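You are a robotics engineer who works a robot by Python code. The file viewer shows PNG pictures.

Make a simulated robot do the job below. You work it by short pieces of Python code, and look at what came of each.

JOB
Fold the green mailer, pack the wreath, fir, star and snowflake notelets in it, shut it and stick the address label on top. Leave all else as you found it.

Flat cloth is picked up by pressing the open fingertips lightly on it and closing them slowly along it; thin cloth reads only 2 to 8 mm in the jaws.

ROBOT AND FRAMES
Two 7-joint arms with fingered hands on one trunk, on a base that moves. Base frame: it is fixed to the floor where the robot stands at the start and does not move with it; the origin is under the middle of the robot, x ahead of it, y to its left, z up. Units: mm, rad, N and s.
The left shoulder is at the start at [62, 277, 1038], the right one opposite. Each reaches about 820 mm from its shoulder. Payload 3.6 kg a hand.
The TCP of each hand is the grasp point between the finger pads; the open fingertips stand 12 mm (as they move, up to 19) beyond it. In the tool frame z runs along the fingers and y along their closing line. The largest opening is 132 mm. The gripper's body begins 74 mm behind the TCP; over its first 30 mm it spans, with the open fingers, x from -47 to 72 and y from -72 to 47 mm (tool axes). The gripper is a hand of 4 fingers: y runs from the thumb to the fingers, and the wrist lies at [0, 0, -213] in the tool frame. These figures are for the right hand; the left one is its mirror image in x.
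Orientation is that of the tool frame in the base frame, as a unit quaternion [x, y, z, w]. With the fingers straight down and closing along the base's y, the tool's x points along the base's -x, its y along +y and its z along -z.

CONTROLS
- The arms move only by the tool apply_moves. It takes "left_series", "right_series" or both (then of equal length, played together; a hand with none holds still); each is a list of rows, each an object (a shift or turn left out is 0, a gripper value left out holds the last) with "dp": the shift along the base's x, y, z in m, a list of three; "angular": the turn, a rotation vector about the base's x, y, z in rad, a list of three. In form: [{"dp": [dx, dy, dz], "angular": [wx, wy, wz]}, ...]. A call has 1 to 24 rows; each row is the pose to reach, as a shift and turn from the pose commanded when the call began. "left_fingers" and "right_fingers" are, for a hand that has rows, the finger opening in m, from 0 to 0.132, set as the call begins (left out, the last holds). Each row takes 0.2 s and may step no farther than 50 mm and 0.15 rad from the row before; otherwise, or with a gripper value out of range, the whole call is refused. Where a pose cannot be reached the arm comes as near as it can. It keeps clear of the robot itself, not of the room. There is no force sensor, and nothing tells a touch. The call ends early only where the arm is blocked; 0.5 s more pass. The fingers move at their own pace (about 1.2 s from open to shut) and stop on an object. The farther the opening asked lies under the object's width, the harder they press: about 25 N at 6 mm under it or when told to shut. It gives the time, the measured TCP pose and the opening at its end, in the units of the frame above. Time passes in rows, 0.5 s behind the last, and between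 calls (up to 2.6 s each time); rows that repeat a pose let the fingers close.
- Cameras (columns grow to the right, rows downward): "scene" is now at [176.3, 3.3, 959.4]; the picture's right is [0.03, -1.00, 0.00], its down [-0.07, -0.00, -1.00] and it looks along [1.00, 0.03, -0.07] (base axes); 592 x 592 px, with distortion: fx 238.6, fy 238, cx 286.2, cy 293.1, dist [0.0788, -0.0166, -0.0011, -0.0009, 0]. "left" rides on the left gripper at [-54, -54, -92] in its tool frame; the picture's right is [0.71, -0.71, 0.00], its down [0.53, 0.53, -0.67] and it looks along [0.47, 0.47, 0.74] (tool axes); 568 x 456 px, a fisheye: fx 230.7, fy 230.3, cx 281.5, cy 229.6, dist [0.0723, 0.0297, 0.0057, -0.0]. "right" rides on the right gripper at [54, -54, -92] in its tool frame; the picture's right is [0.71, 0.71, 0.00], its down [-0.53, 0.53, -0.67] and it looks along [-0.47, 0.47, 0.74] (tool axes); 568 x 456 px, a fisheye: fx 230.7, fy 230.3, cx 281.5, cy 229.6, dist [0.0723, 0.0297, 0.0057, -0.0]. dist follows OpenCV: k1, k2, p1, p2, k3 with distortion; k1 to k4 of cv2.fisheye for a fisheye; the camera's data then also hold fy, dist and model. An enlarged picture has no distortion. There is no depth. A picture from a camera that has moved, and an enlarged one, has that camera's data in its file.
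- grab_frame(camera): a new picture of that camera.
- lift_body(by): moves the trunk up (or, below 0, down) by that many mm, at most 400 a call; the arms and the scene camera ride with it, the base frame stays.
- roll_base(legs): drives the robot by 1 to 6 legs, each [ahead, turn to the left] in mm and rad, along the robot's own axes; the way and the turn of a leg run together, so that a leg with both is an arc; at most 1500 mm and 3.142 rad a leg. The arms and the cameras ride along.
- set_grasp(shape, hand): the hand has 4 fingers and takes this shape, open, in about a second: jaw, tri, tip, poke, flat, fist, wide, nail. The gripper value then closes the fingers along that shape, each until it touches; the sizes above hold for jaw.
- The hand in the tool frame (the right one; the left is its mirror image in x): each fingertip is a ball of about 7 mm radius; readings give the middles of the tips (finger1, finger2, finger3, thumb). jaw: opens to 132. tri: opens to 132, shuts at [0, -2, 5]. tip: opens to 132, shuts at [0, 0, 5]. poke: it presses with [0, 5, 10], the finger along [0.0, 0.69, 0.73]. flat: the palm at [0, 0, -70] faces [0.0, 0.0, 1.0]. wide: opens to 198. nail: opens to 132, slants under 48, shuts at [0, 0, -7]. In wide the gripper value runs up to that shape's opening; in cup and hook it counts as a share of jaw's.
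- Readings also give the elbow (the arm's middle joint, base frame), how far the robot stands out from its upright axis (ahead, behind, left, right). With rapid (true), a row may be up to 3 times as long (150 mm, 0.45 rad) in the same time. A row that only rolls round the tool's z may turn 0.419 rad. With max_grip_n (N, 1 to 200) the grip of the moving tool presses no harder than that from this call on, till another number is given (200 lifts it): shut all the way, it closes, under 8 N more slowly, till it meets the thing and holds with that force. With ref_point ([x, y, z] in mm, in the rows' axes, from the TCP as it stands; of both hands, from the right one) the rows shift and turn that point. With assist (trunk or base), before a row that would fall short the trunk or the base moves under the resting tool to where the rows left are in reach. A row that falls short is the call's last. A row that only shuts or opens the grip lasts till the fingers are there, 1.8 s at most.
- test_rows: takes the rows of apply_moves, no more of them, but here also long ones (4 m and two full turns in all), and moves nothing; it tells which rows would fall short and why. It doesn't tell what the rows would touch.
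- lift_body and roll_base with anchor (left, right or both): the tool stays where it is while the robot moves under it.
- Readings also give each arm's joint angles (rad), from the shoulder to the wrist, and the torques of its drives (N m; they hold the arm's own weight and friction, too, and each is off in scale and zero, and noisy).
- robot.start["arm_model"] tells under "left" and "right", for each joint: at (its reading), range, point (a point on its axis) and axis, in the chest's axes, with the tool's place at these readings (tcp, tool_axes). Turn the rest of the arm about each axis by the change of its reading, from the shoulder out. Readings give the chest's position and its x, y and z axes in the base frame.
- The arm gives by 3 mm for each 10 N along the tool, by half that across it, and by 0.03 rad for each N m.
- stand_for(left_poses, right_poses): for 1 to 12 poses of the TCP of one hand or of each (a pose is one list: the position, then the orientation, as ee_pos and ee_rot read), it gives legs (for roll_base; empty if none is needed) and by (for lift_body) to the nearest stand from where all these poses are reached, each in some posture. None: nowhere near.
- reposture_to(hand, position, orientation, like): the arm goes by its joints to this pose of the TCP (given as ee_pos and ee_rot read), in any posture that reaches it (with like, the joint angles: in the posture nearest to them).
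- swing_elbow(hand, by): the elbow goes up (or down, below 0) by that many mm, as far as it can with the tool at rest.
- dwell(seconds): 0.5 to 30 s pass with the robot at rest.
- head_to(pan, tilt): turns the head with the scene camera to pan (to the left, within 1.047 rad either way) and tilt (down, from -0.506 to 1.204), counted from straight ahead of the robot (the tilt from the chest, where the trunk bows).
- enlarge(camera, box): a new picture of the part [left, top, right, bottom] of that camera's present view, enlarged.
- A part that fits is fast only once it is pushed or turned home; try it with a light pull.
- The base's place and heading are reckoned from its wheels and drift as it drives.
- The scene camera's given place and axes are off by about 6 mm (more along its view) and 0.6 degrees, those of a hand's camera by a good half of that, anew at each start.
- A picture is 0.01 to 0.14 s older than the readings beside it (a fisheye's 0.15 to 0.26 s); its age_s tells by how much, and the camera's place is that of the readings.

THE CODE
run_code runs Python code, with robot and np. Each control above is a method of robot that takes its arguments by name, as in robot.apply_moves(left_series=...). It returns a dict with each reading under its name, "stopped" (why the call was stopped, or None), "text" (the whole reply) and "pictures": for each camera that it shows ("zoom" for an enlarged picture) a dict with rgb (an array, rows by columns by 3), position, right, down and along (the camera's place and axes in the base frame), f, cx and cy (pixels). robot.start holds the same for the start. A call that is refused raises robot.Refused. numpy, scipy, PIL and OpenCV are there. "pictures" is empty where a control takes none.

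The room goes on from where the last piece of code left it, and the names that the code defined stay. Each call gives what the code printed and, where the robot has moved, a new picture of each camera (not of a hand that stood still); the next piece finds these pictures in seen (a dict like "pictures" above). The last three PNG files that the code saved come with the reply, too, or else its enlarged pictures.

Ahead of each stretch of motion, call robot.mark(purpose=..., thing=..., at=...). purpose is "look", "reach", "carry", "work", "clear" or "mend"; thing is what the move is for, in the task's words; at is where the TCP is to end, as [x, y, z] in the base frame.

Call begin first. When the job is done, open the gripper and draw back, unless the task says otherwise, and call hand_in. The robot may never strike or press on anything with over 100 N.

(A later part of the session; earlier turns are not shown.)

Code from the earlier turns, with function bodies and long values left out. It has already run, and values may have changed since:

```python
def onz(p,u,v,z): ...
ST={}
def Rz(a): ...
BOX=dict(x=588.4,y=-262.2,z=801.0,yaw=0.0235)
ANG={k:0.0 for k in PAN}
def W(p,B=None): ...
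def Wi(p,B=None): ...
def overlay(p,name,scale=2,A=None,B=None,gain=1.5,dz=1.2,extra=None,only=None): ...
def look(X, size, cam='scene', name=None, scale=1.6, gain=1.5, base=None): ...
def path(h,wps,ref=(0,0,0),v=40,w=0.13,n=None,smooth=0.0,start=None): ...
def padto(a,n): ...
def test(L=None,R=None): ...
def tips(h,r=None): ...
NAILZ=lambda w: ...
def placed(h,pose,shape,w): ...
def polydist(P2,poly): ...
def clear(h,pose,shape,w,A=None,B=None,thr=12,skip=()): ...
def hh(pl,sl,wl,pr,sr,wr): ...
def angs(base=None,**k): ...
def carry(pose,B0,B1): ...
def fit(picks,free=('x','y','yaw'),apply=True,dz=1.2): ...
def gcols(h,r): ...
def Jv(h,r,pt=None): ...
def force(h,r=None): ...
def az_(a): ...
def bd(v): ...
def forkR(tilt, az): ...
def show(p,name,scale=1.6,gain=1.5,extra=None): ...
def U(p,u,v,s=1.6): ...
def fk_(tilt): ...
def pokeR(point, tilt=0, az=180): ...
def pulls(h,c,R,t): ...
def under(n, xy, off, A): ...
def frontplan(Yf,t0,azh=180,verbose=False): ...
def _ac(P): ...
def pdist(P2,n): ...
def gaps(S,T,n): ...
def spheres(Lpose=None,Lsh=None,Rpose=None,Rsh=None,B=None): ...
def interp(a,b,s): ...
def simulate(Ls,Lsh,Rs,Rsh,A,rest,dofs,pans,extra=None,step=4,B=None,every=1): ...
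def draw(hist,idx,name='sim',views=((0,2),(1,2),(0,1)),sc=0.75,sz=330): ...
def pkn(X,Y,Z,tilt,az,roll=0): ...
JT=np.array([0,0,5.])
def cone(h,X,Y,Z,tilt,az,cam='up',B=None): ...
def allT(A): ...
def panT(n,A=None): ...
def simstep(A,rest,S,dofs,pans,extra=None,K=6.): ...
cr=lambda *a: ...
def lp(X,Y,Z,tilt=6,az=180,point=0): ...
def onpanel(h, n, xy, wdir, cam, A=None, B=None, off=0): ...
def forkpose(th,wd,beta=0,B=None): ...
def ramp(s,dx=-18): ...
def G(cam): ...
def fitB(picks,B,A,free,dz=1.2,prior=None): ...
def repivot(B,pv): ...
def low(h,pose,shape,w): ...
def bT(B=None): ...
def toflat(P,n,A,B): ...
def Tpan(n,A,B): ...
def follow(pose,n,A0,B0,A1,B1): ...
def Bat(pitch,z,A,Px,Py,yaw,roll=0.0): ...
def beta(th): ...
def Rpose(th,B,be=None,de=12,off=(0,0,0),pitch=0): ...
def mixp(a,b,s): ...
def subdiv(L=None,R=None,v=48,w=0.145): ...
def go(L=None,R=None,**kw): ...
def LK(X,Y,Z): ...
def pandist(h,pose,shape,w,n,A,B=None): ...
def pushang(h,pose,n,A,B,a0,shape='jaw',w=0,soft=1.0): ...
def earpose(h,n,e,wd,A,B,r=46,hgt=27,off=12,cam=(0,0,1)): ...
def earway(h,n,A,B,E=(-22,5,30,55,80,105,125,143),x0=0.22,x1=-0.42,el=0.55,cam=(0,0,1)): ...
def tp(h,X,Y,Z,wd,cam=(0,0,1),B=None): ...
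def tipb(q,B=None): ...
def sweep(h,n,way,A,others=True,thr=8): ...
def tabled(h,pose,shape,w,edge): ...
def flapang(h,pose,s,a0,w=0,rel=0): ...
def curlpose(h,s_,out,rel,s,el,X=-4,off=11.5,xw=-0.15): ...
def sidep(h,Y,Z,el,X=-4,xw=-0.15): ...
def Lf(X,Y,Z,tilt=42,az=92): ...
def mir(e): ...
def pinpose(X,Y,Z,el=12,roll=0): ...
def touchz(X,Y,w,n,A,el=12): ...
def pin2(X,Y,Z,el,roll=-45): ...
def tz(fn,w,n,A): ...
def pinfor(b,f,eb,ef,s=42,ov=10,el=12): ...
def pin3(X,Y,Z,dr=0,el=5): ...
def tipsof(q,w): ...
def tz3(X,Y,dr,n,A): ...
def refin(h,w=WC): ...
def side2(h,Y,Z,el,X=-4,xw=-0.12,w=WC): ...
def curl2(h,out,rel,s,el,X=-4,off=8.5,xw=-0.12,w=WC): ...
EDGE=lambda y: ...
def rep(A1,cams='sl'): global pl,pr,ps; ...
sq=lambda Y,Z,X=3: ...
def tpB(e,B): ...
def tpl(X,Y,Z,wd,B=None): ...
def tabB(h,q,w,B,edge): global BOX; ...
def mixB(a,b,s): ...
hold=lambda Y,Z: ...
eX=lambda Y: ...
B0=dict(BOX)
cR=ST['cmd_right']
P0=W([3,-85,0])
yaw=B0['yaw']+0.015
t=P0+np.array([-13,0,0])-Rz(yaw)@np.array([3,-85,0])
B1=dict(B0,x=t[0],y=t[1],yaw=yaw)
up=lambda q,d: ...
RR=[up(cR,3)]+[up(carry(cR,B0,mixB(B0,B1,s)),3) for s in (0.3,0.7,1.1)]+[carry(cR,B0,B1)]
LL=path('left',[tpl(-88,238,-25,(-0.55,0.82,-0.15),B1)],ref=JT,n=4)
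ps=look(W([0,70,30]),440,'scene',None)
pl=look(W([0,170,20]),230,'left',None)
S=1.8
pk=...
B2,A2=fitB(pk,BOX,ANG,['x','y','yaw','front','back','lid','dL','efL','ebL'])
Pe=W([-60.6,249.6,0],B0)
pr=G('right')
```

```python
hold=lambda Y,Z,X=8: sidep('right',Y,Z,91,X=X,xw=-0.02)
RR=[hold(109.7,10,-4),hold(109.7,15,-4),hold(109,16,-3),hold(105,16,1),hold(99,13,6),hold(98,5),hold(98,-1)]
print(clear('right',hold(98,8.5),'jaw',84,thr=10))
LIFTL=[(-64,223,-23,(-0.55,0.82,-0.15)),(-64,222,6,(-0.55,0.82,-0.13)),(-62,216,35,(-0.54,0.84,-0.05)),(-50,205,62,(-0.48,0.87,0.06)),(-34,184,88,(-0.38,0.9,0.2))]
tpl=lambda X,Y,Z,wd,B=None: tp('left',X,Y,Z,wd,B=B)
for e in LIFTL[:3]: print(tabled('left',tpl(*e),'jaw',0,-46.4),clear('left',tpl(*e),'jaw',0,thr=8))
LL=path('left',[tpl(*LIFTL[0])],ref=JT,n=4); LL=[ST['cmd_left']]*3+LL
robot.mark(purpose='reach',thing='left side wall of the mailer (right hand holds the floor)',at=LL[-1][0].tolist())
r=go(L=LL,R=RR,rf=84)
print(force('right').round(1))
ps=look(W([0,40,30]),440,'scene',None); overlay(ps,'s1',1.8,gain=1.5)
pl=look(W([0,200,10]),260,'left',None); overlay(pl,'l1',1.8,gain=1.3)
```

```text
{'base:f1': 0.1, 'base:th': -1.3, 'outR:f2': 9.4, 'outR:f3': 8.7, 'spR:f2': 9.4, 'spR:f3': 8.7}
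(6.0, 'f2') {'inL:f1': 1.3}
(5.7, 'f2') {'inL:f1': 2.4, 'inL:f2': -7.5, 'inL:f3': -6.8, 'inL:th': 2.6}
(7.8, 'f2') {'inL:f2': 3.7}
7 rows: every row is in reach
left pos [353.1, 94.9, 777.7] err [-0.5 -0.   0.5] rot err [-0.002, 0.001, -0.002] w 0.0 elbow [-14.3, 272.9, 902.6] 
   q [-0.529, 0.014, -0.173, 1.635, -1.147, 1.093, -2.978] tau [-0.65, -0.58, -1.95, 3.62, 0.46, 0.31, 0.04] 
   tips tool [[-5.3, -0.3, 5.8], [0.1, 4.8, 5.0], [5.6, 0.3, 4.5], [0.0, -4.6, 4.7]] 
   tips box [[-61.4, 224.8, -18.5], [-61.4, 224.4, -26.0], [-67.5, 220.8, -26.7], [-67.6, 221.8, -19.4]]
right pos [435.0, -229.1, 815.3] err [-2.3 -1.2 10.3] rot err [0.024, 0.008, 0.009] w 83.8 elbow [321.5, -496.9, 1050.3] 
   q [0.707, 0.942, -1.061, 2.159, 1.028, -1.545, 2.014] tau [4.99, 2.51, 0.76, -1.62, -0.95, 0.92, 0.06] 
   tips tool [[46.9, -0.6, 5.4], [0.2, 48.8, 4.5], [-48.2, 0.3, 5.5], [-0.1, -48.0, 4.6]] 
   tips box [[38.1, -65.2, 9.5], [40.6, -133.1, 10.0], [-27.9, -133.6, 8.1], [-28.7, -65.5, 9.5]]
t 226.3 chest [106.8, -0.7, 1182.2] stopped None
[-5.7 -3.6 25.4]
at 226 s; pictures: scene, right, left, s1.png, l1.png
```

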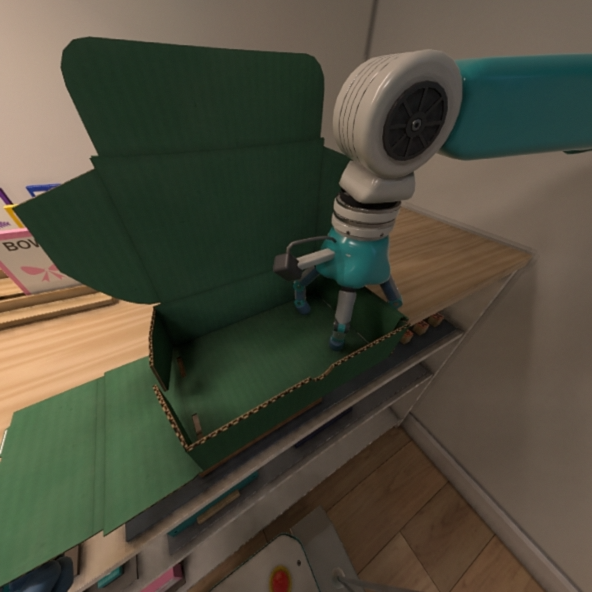

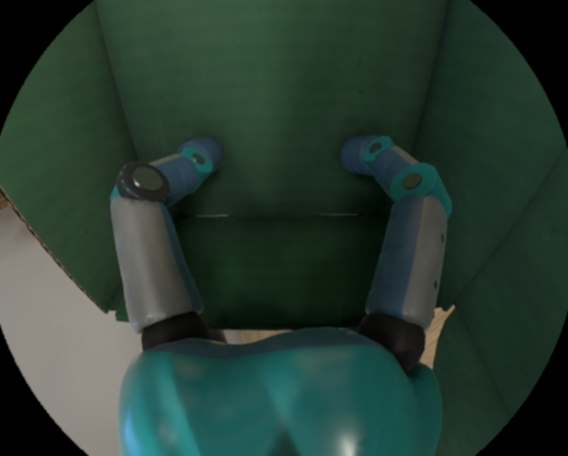

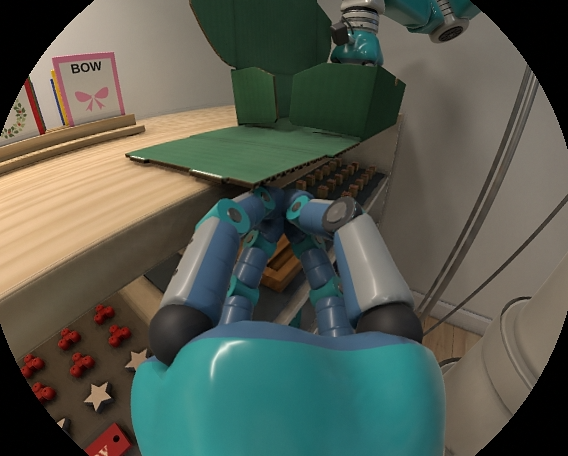

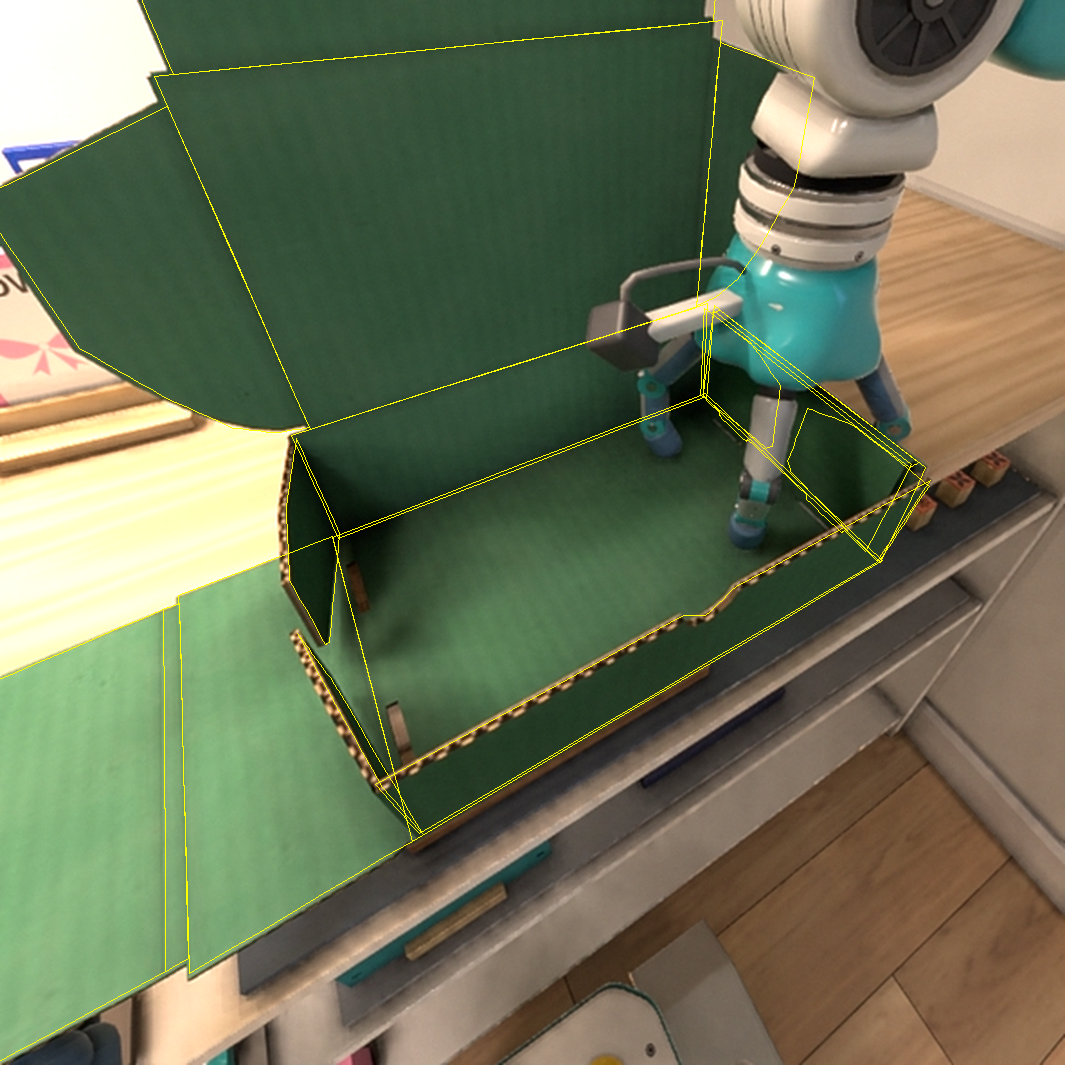

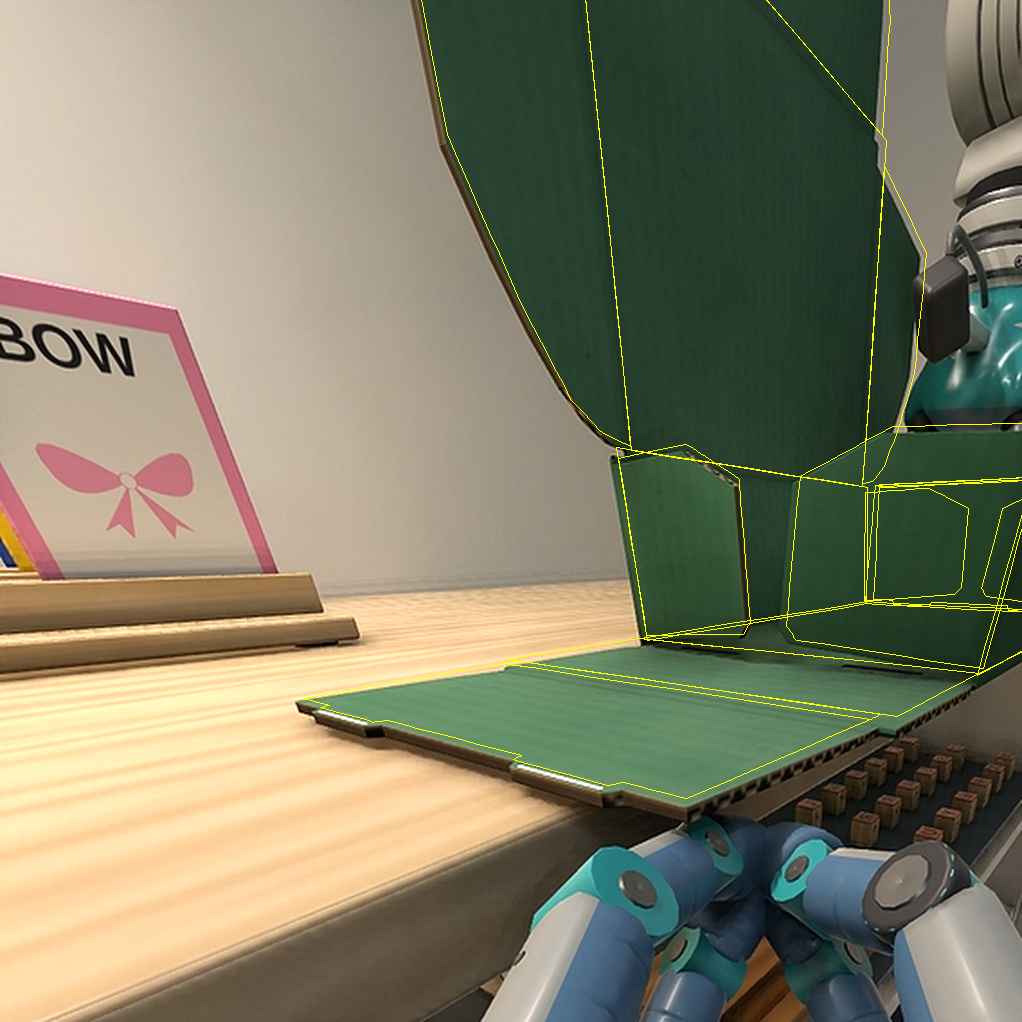

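```python
for o,rl in [(15,3),(30,12),(45,23),(60,34),(75,46),(90,52)]:
    A=angs(outL=o,spL=rl/2,inL=rl/2); print(o,rl,under('inL',(0,185+44),11.5,A).round(),under('inL',(0,185+46),8.5,A).round())
LIFTL2=[(-64,223,6,(-0.55,0.82,-0.13)),(-62,220,35,(-0.54,0.84,-0.05)),(-52,207,66,(-0.48,0.87,0.06)),(-36,185,90,(-0.38,0.9,0.2)),(-20,163,102,(-0.26,0.9,0.35))]
L1=path('left',[tpl(*e) for e in LIFTL2],ref=JT,v=18,smooth=0.4)
CUR=[(76,44,46,52),(88,50,46,60)]
L2=path('left',[curl2('left',*e,X=x,xw=xw)[0] for e,x,xw in zip(CUR,(-6,2),(-0.1,-0.05))],ref=JT,v=9,w=0.11,smooth=0.3,start=L1[-1])
for q in L1: print(tipb(q).round(),tabled('left',q,'jaw',0,-46.4))
Rnow=(np.array(ST['r']['right_ee_pos']),ST['cmd_right'][1])
for i,q in enumerate(L2):
    w=min(76,20*i); print(tipb(q).round(),w,Wi(q[0]+q[1]@refin('left',w)).round(),{k:v for k,v in clear('left',q,'jaw',w,thr=12).items() if k[:2] in('li','dL','tu')},hh(q,'jaw',w,Rnow,'jaw',84))
test(L=L1+L2)
```

```text
15 3 [  0. 228.  21.] [  0. 229.  25.]
30 12 [  0. 215.  57.] [  0. 215.  61.]
45 23 [  0. 190.  88.] [  0. 188.  91.]
60 34 [  0. 156. 108.] [  0. 153. 109.]
75 46 [  0. 116. 113.] [  0. 113. 114.]
90 52 [  0.  83. 108.] [  0.  79. 106.]
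[-64. 223.  -5.] (5.6, 'f2')
[-64. 222.  12.] (5.3, 'f2')
[-62. 220.  30.] (5.5, 'f2')
[-58. 215.  46.] (15.1, 'f2')
[-53. 209.  62.] (30.8, 'f2')
[-46. 199.  75.] (46.2, 'f2')
[-38. 188.  86.] (60.5, 'f2')
[-30. 176.  95.] (72.8, 'f2')
[-20. 163. 102.] (83.9, 'f2')
[-18. 159. 101.] 0 [-17. 156. 105.] {} (144.3, 'th', 'cam')
[-15. 154.  99.] 20 [-14. 148. 110.] {} (135.2, 'th', 'cam')
[-13. 150.  98.] 40 [-12. 138. 113.] {} (125.9, 'th', 'cam')
[-10. 145.  97.] 60 [ -9. 128. 116.] {} (116.6, 'th', 'cam')
[ -8. 141.  95.] 76 [ -7. 117. 117.] {} (108.3, 'th', 'cam')
[ -5. 136.  94.] 76 [ -5. 110. 114.] {} (101.2, 'f1', 'cam')
[ -3. 128.  94.] 76 [ -3. 102. 112.] {} (92.9, 'f1', 'cam')
[ -0. 120.  93.] 76 [ -0.  93. 110.] {} (84.7, 'f1', 'cam')
[  2. 112.  93.] 76 [  2.  84. 109.] {} (76.4, 'th', 'cam')
18 rows: every row is in reach
at 226 s; pictures: scene
```

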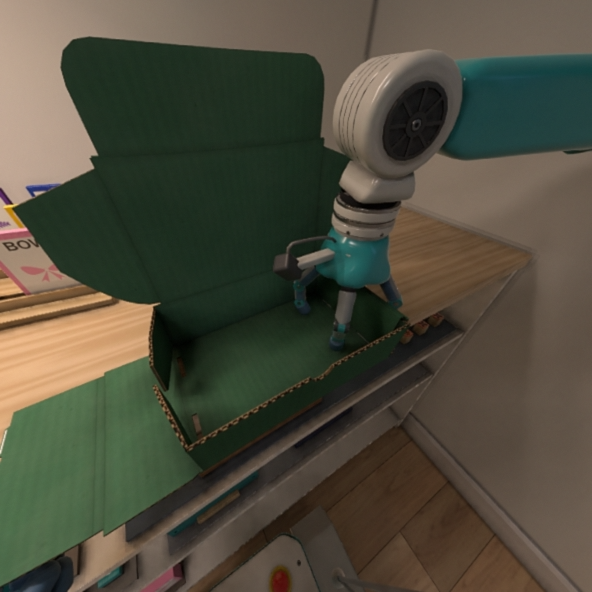

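```python
robot.mark(purpose='work',thing='left side wall of the mailer',at=L2[-1][0].tolist())
r=go(L=L1)
A1=angs(outL=58,spL=16,inL=16,efL=85,ebL=85)
ps=look(W([0,70,50]),420,'scene',None); overlay(ps,'s1',1.8,gain=1.5,A=A1)
```

```text
9 rows: every row is in reach
left pos [401.7, 37.3, 906.6] err [1.  0.7 1.9] rot err [-0.002, -0.001, -0.001] w 0.0 elbow [97.5, 339.0, 878.4] 
   q [-0.166, 0.215, -0.387, 2.295, -2.14, 1.148, -1.581] tau [2.68, -0.39, -1.33, 4.26, 0.58, -0.61, -0.05] 
   tips tool [[-5.3, -0.3, 5.8], [0.1, 4.8, 5.0], [5.7, 0.8, 5.1], [0.0, -4.6, 4.7]] 
   tips box [[-15.0, 162.6, 107.3], [-16.1, 165.7, 100.6], [-22.7, 164.1, 99.5], [-21.8, 161.9, 107.0]]
t 228.6 chest [106.8, -0.6, 1182.6] stopped None
at 229 s; pictures: scene, left, s1.png
```

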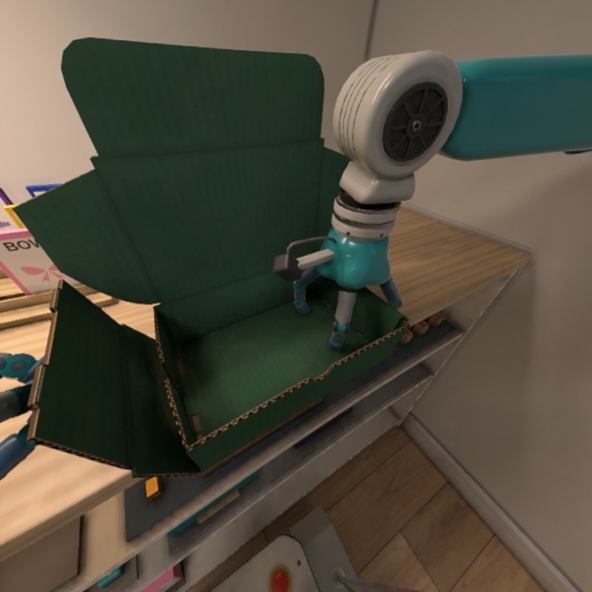

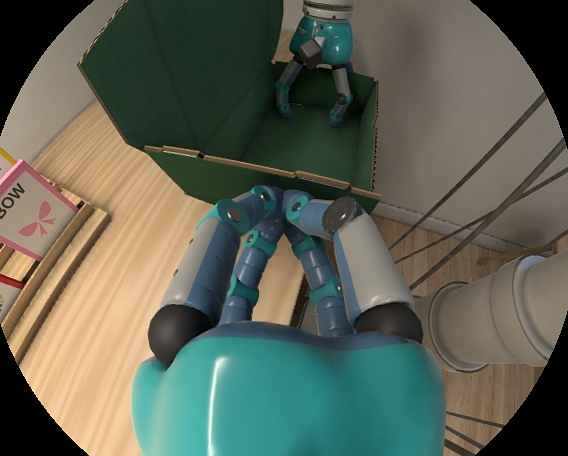

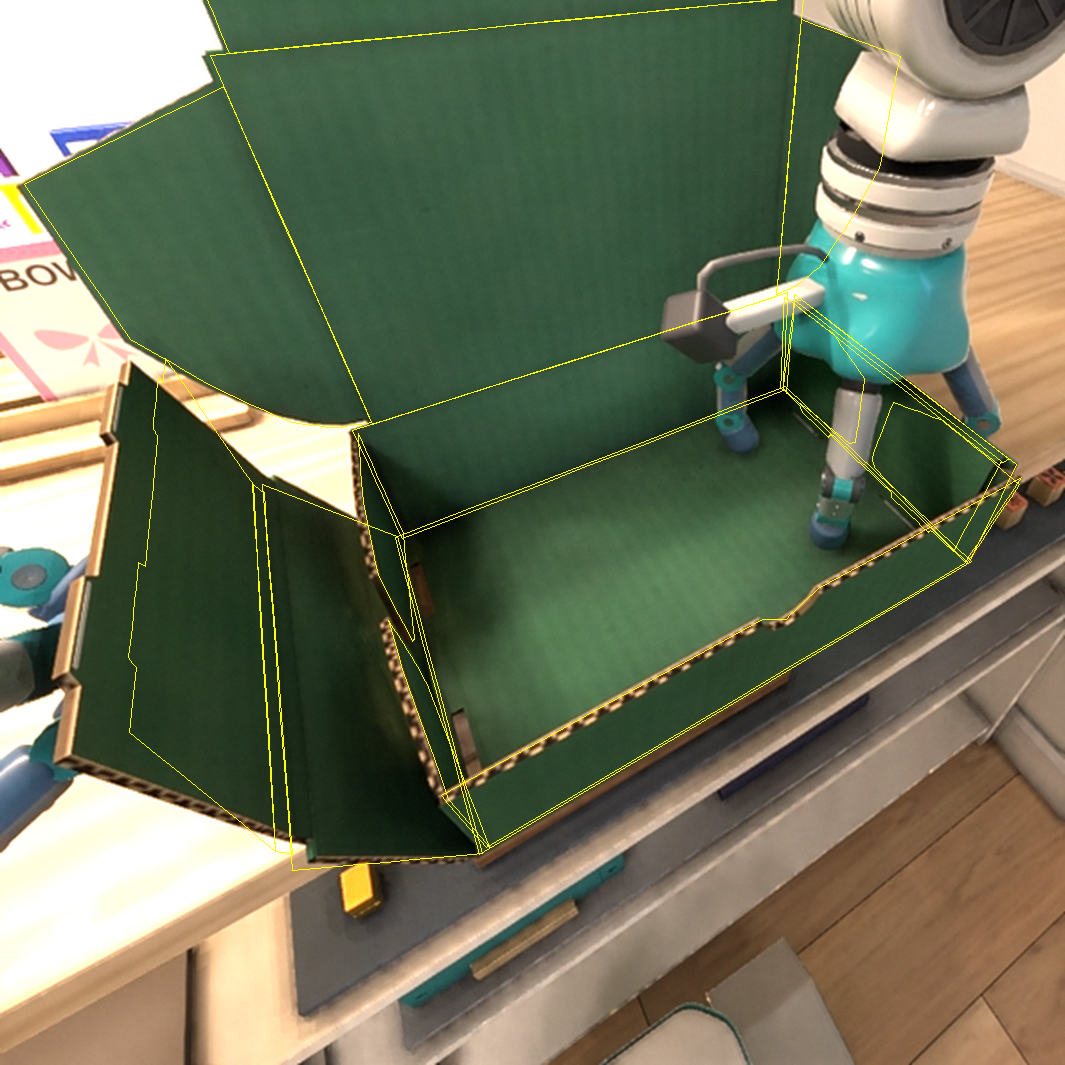

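```python
CUR=[(78,34,46,50),(90,46,46,60)]
L2=path('left',[curl2('left',*e,X=x,xw=xw)[0] for e,x,xw in zip(CUR,(-6,2),(-0.1,-0.05))],ref=JT,v=9,w=0.11,smooth=0.3)
r=go(L=L2,lf=76)
print(force('left').round(1))
A1=angs(outL=90,spL=23,inL=23,efL=90,ebL=90)
ps=look(W([0,60,50]),360,'scene',None); overlay(ps,'s1',1.8,gain=1.7,A=A1)
pl=G('left'); overlay(pl,'l1',1.8,gain=1.6,A=A1)
```

```text
9 rows: every row is in reach
left pos [425.3, -15.9, 900.8] err [0.1 0.8 1.8] rot err [0.001, 0.001, -0.0] w 74.7 elbow [306.5, 302.0, 922.0] 
   q [0.524, 0.176, -0.71, 2.101, -2.396, 1.747, -1.075] tau [8.8, -1.68, 0.9, 3.1, -0.15, -0.51, 0.09] 
   tips tool [[-45.6, 0.1, 5.4], [0.0, 45.2, 4.7], [44.1, -0.5, 4.8], [-0.4, -43.1, 4.6]] 
   tips box [[34.4, 84.5, 112.6], [34.0, 140.4, 81.1], [-29.4, 137.8, 78.9], [-28.1, 84.6, 109.9]]
t 230.8 chest [107.7, -0.1, 1181.6] stopped None
[-1.1  4.6  3.5]
at 231 s; pictures: scene, right, left, s1.png, l1.png
```

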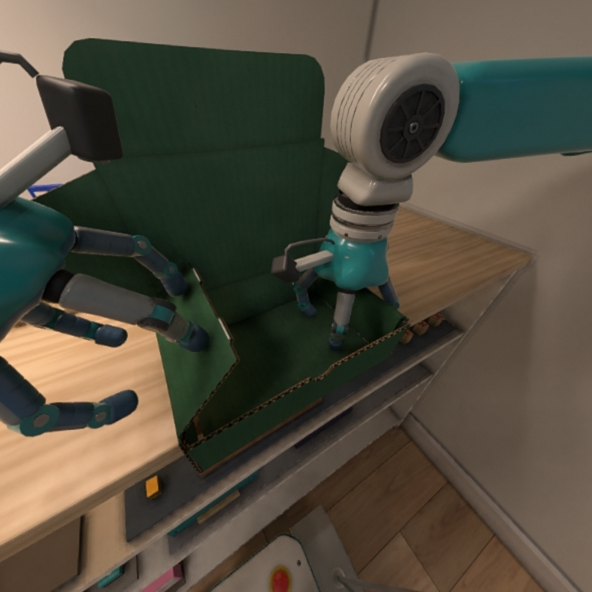

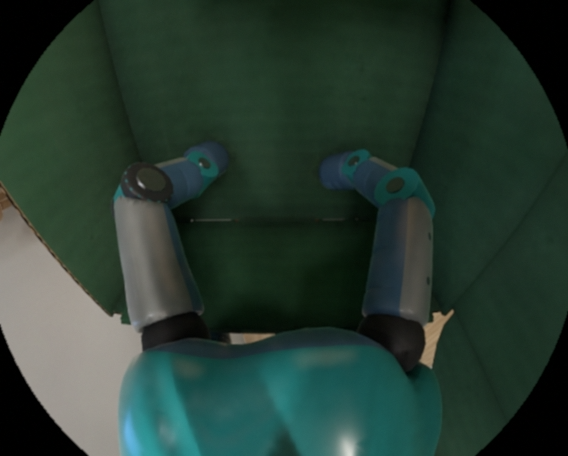

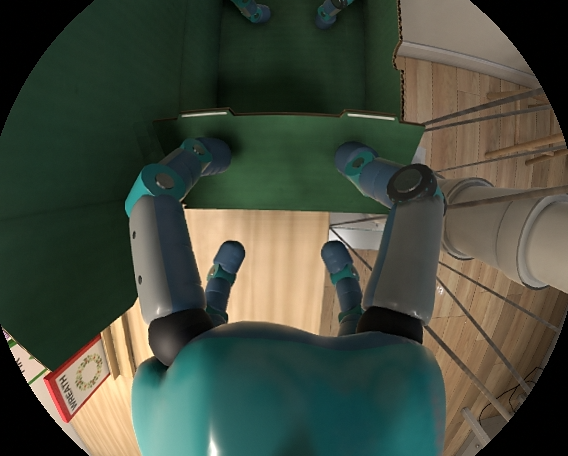

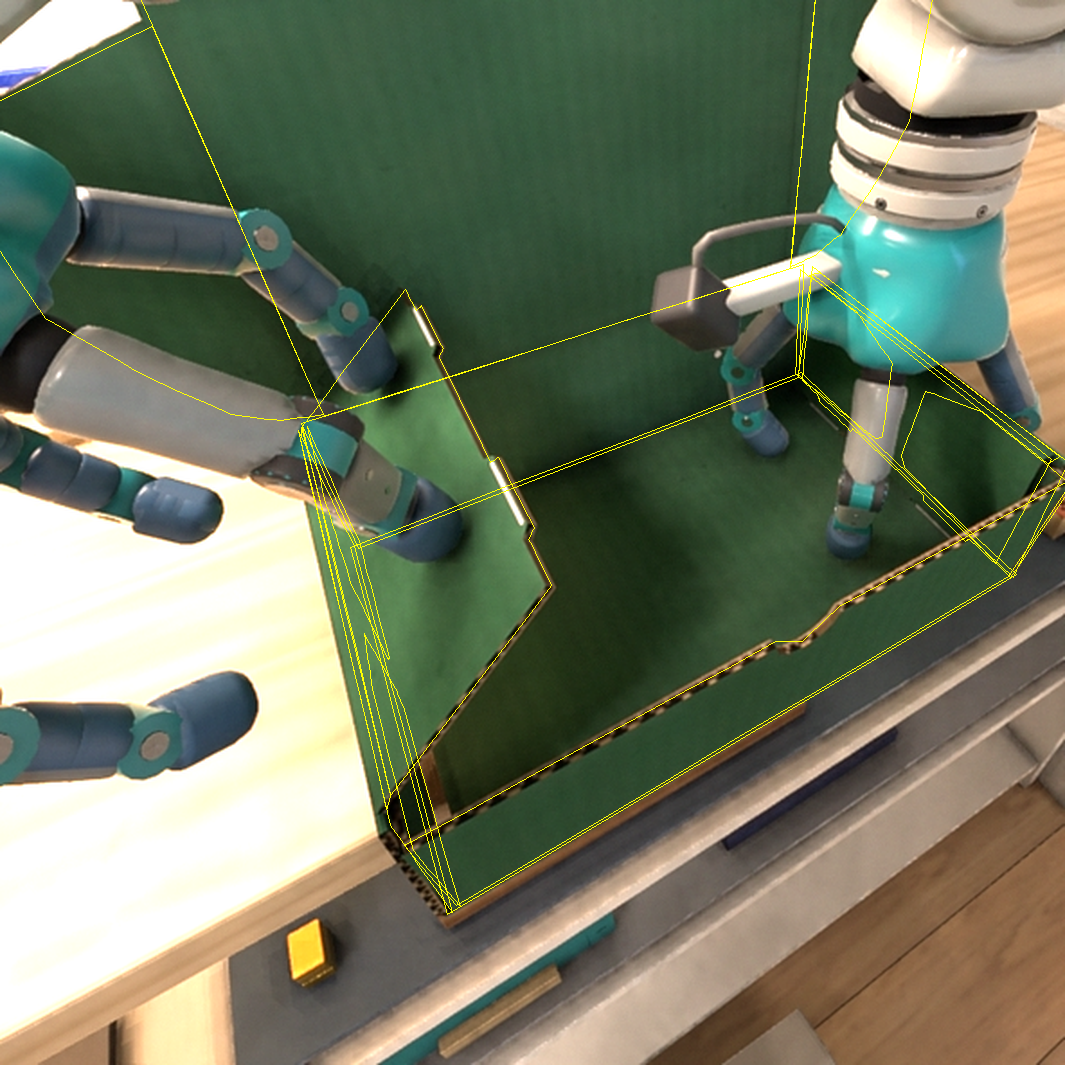

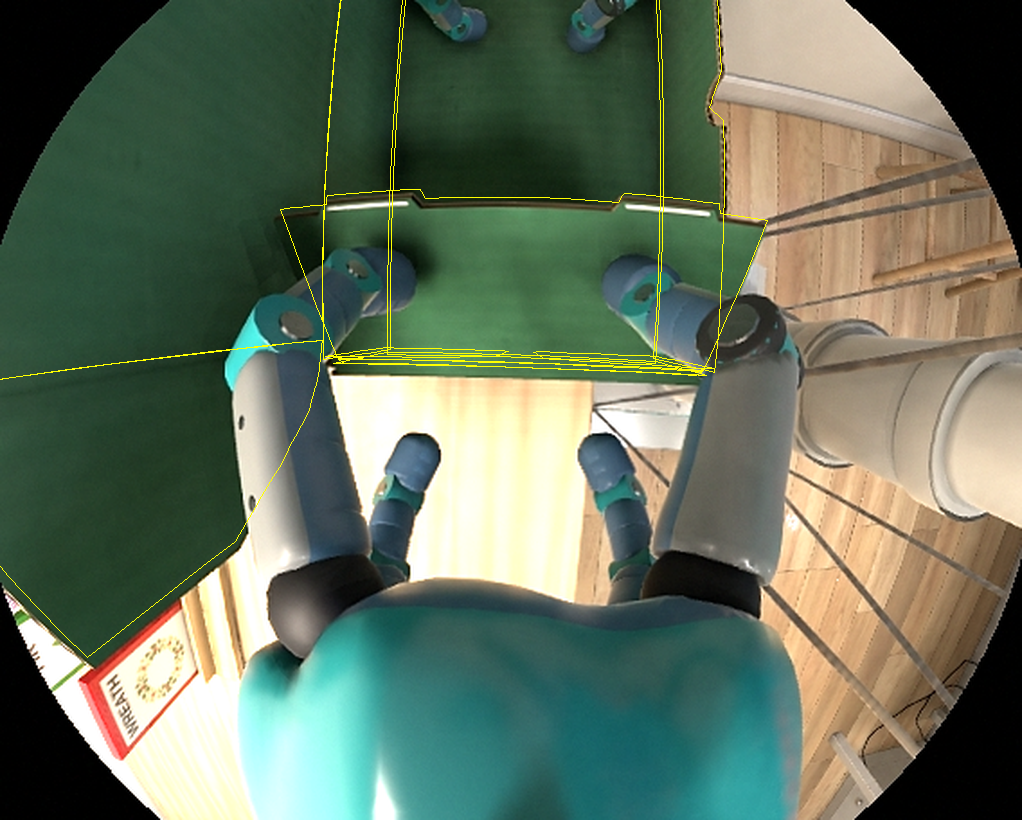

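```python
ANG.update(efL=90,ebL=90)
CUR=[(90,62,46,70),(90,80,46,80),(90,100,46,88),(90,112,46,90)]
L1=path('left',[curl2('left',*e,X=3,xw=-0.05)[0] for e in CUR],ref=refin('left'),v=12,w=0.08,n=8,smooth=0.4)
RP=sidep('right',175,120,75,X=-10,xw=-0.12)
R1=[ST['cmd_right']]*3+path('right',[hold(101,45),hold(108,88,4),RP],ref=JT,v=32,smooth=0.4)
n=max(len(L1),len(R1))
for a,b in zip(padto(L1,n),padto(R1,n)): print(tipb(a).round(),tipb(b).round(),hh(a,'jaw',76,b,'jaw',84),clear('right',b,'jaw',84,thr=8))
test(L=L1,R=R1)
```

```text
[  2. 108.  92.] [  8. -98.  -1.] (70.2, 'f1', 'cam') {'base:f1': -7.6, 'base:th': -7.2, 'outR:f2': 4.8, 'outR:f3': 4.3, 'outR:body': 3.9, 'spR:f2': 4.8, 'spR:f3': 4.3, 'spR:body': 2.1, 'inR:body': 2.1}
[  3. 105.  90.] [  8. -98.  -1.] (66.3, 'f1', 'cam') {'base:f1': -7.6, 'base:th': -7.2, 'outR:f2': 4.8, 'outR:f3': 4.3, 'outR:body': 3.9, 'spR:f2': 4.8, 'spR:f3': 4.3, 'spR:body': 2.1, 'inR:body': 2.1}
[  3. 102.  88.] [  8. -98.  -1.] (63.0, 'f1', 'cam') {'base:f1': -7.6, 'base:th': -7.2, 'outR:f2': 4.8, 'outR:f3': 4.3, 'outR:body': 3.9, 'spR:f2': 4.8, 'spR:f3': 4.3, 'spR:body': 2.1, 'inR:body': 2.1}
[ 3. 99. 85.] [   8. -100.   27.] (60.1, 'cam', 'cam') {}
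[ 3. 97. 81.] [   7. -103.   54.] (27.9, 'cam', 'cam') {}
[ 3. 95. 75.] [   4. -108.   80.] (7.2, 'cam', 'cam') {}
[ 3. 94. 69.] [   0. -126.   97.] (30.8, 'cam', 'cam') {}
[ 3. 94. 60.] [  -5. -151.  108.] (74.9, 'cam', 'cam') {}
[ 3. 94. 60.] [ -10. -175.  120.] (116.2, 'cam', 'cam') {}
9 rows: every row is in reach
at 231 s; pictures: scene
```

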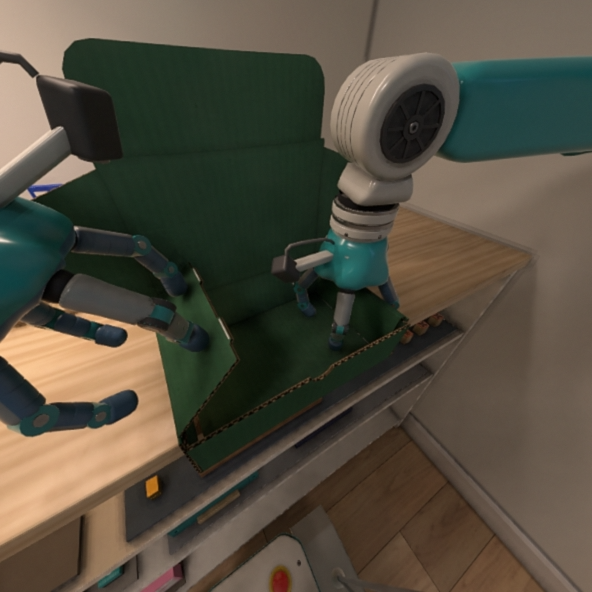

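```python
RP=sidep('right',185,125,62,X=-12,xw=-0.12)
R1=[ST['cmd_right']]*3+path('right',[sidep('right',108,42,83,X=6,xw=-0.04),sidep('right',124,85,73,X=2,xw=-0.08),RP],ref=JT,v=36,smooth=0.4)
L1=path('left',[curl2('left',*e,X=3,xw=-0.05)[0] for e in CUR],ref=refin('left'),v=12,w=0.08,n=9,smooth=0.4)
n=max(len(L1),len(R1)); ok=True
for i,(a,b) in enumerate(zip(padto(L1,n),padto(R1,n))):
    d=hh(a,'jaw',76,b,'jaw',84); c=clear('right',b,'jaw',84,thr=4) if i>2 else {}; print(tipb(a).round(),tipb(b).round(),d,c); ok&=d[0]>25 and not c
if ok:
    robot.mark(purpose='work',thing='left inner wall of the mailer',at=L1[-1][0].tolist())
    r=go(L=L1,R=R1)
    print(force('left').round(1))
    A1=angs(outL=90,spL=56,inL=56)
    ps=look(W([0,30,50]),400,'scene',None); overlay(ps,'s1',1.8,gain=1.7,A=A1)
    pl=G('left'); overlay(pl,'l1',1.8,gain=1.8,A=A1)
```

```text
[  2. 108.  92.] [  8. -98.  -1.] (70.7, 'f1', 'cam') {}
[  3. 106.  91.] [  8. -98.  -1.] (67.2, 'f1', 'cam') {}
[  3. 103.  89.] [  8. -98.  -1.] (64.0, 'f1', 'cam') {}
[  3. 101.  86.] [   6. -106.   32.] (67.0, 'cam', 'cam') {}
[ 3. 98. 83.] [   4. -116.   62.] (57.5, 'cam', 'cam') {}
[ 3. 96. 79.] [   0. -131.   88.] (76.4, 'cam', 'cam') {}
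[ 3. 95. 74.] [  -6. -157.  107.] (113.3, 'cam', 'cam') {}
[ 3. 94. 68.] [ -12. -185.  125.] (147.8, 'cam', 'f1') {}
[ 3. 94. 60.] [ -12. -185.  125.] (143.1, 'cam', 'f1') {}
9 rows: every row is in reach
left pos [429.3, -36.3, 866.1] err [ 2.5 -0.1  0.1] rot err [-0.004, 0.006, 0.004] w 76.8 elbow [396.3, 246.6, 1008.7] 
   q [0.972, 0.101, -1.084, 1.738, -2.241, 1.876, -0.756] tau [11.35, -0.79, 1.75, 1.64, -0.14, -0.07, -0.04] 
   tips tool [[-45.6, 0.1, 5.4], [0.0, 45.2, 4.7], [44.1, -0.5, 4.8], [-0.1, -45.3, 6.0]] 
   tips box [[37.9, 61.7, 61.3], [37.3, 125.9, 61.7], [-26.1, 124.5, 58.8], [-26.3, 61.6, 57.8]]
right pos [418.7, -318.8, 928.1] err [-0.6 -1.  -2.3] rot err [-0.0, -0.0, 0.002] w 83.8 elbow [181.4, -589.0, 1206.6] 
   q [0.29, 1.67, -0.583, 2.29, 1.785, -0.853, 1.391] tau [7.22, 10.58, 6.48, -0.63, 0.15, 0.26, -0.07] 
   tips tool [[49.1, -0.3, 5.9], [0.6, 49.4, 4.8], [-49.3, -0.1, 4.9], [0.4, -48.0, 5.4]] 
   tips box [[21.6, -156.6, 142.0], [22.5, -218.4, 110.4], [-47.3, -214.9, 102.8], [-46.1, -153.7, 134.9]]
t 233.2 chest [109.5, -0.5, 1182.9] stopped None
[-0.5  0.6  8.4]
at 233 s; pictures: scene, right, left, s1.png, l1.png
```

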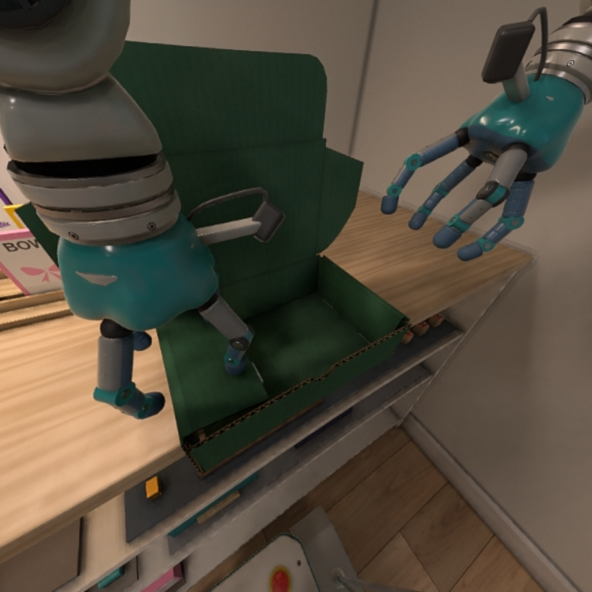

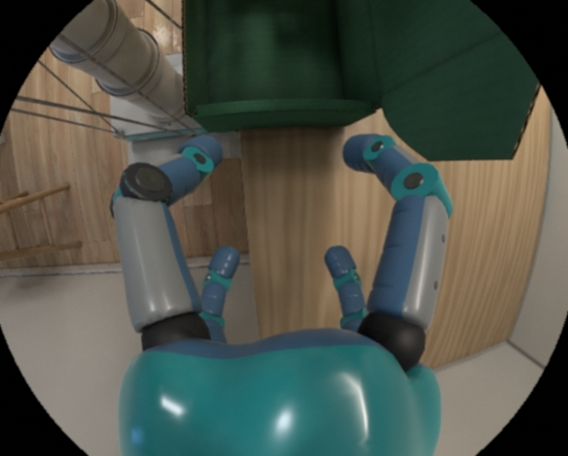

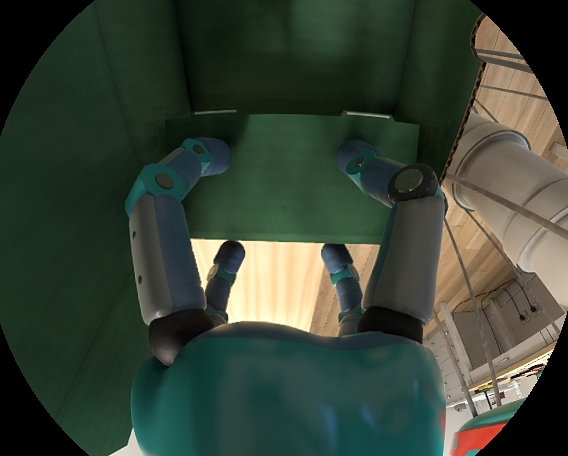

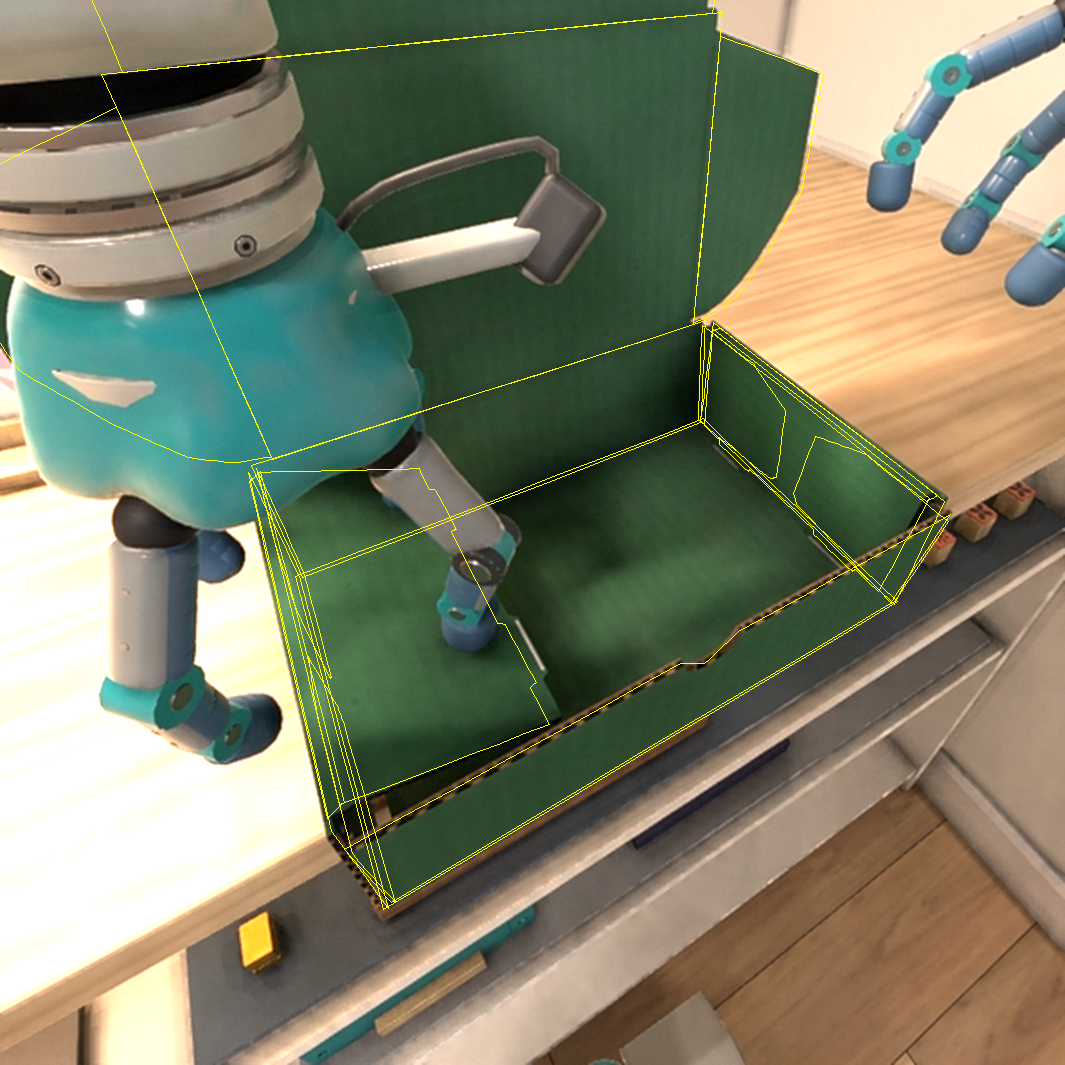

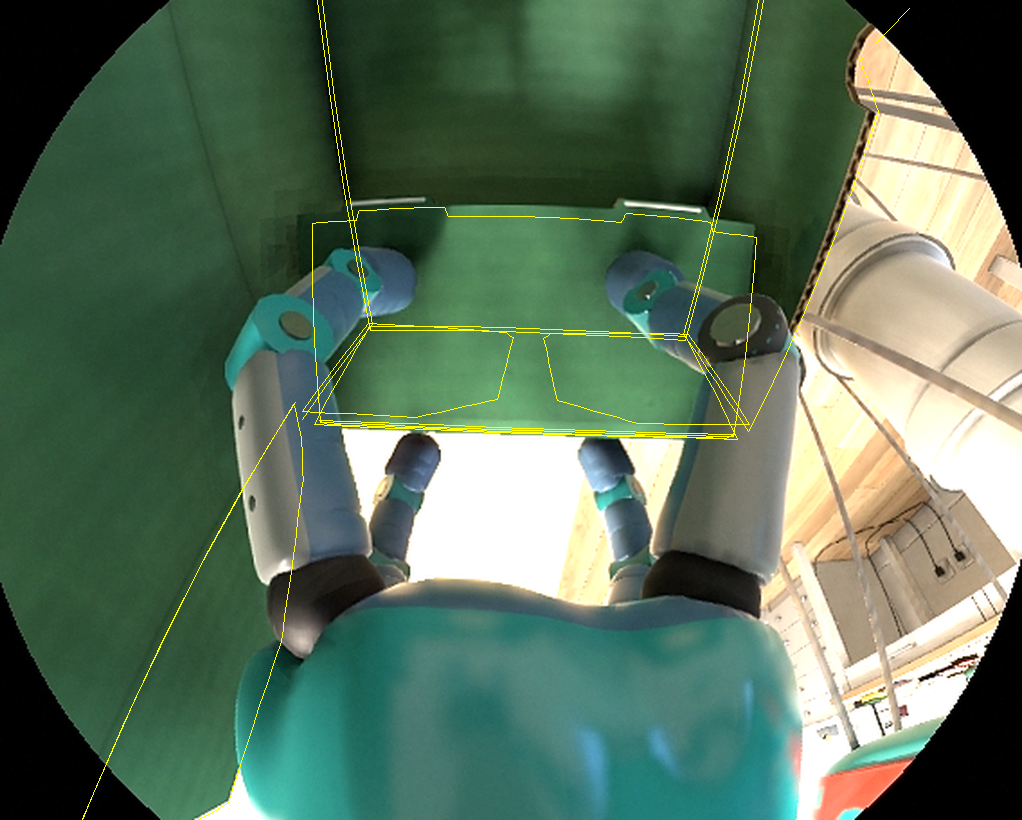

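```python
sqL=lambda Y,Z,X=3: sidep('left',Y,Z,90,X=X,xw=-0.05)
ts=np.arange(1,13)*0.2
L1=[sqL(np.interp(t,[0,.6,1.3,2.1,2.4],[93.5,96,102.5,109.5,110]),np.interp(t,[0,.3,.6,1.3,2.1],[59.5,51,45,36,33])) for t in ts]
robot.mark(purpose='work',thing='left inner wall of the mailer (tabs into slots)',at=L1[-1][0].tolist())
r=go(L=L1,lf=0,max_grip_n=28)
print(force('left').round(1))
ANG.update(outL=90,spL=90,inL=90)
ps=look(W([0,30,50]),400,'scene',None); overlay(ps,'s1',1.8,gain=1.7)
pb=look(W([0,100,25]),120,'right','r1',1.6,2.4)
pc=look(W([0,100,10]),330,'left','l1',1.6,2.2)
```

```text
12 rows: every row is in reach
left pos [427.4, -20.1, 840.6] err [1.1 0.1 1.6] rot err [-0.008, 0.001, 0.003] w 35.7 elbow [409.2, 265.9, 1021.2] 
   q [1.016, 0.195, -1.211, 1.768, -2.183, 1.731, -0.7] tau [10.64, 0.95, 2.09, 1.61, -0.02, 0.22, 0.03] 
   tips tool [[-20.1, 0.5, 2.8], [-0.2, 20.5, 2.3], [20.2, 0.5, 2.9], [0.3, -18.5, 3.2]] 
   tips box [[18.6, 96.2, 37.6], [18.5, 124.4, 37.9], [-10.0, 124.6, 35.9], [-9.3, 97.1, 35.9]]
t 236.1 chest [109.4, -0.3, 1182.6] stopped None
[-0.  -0.8  8.5]
at 236 s; pictures: scene, left, s1.png, r1.png, l1.png
```

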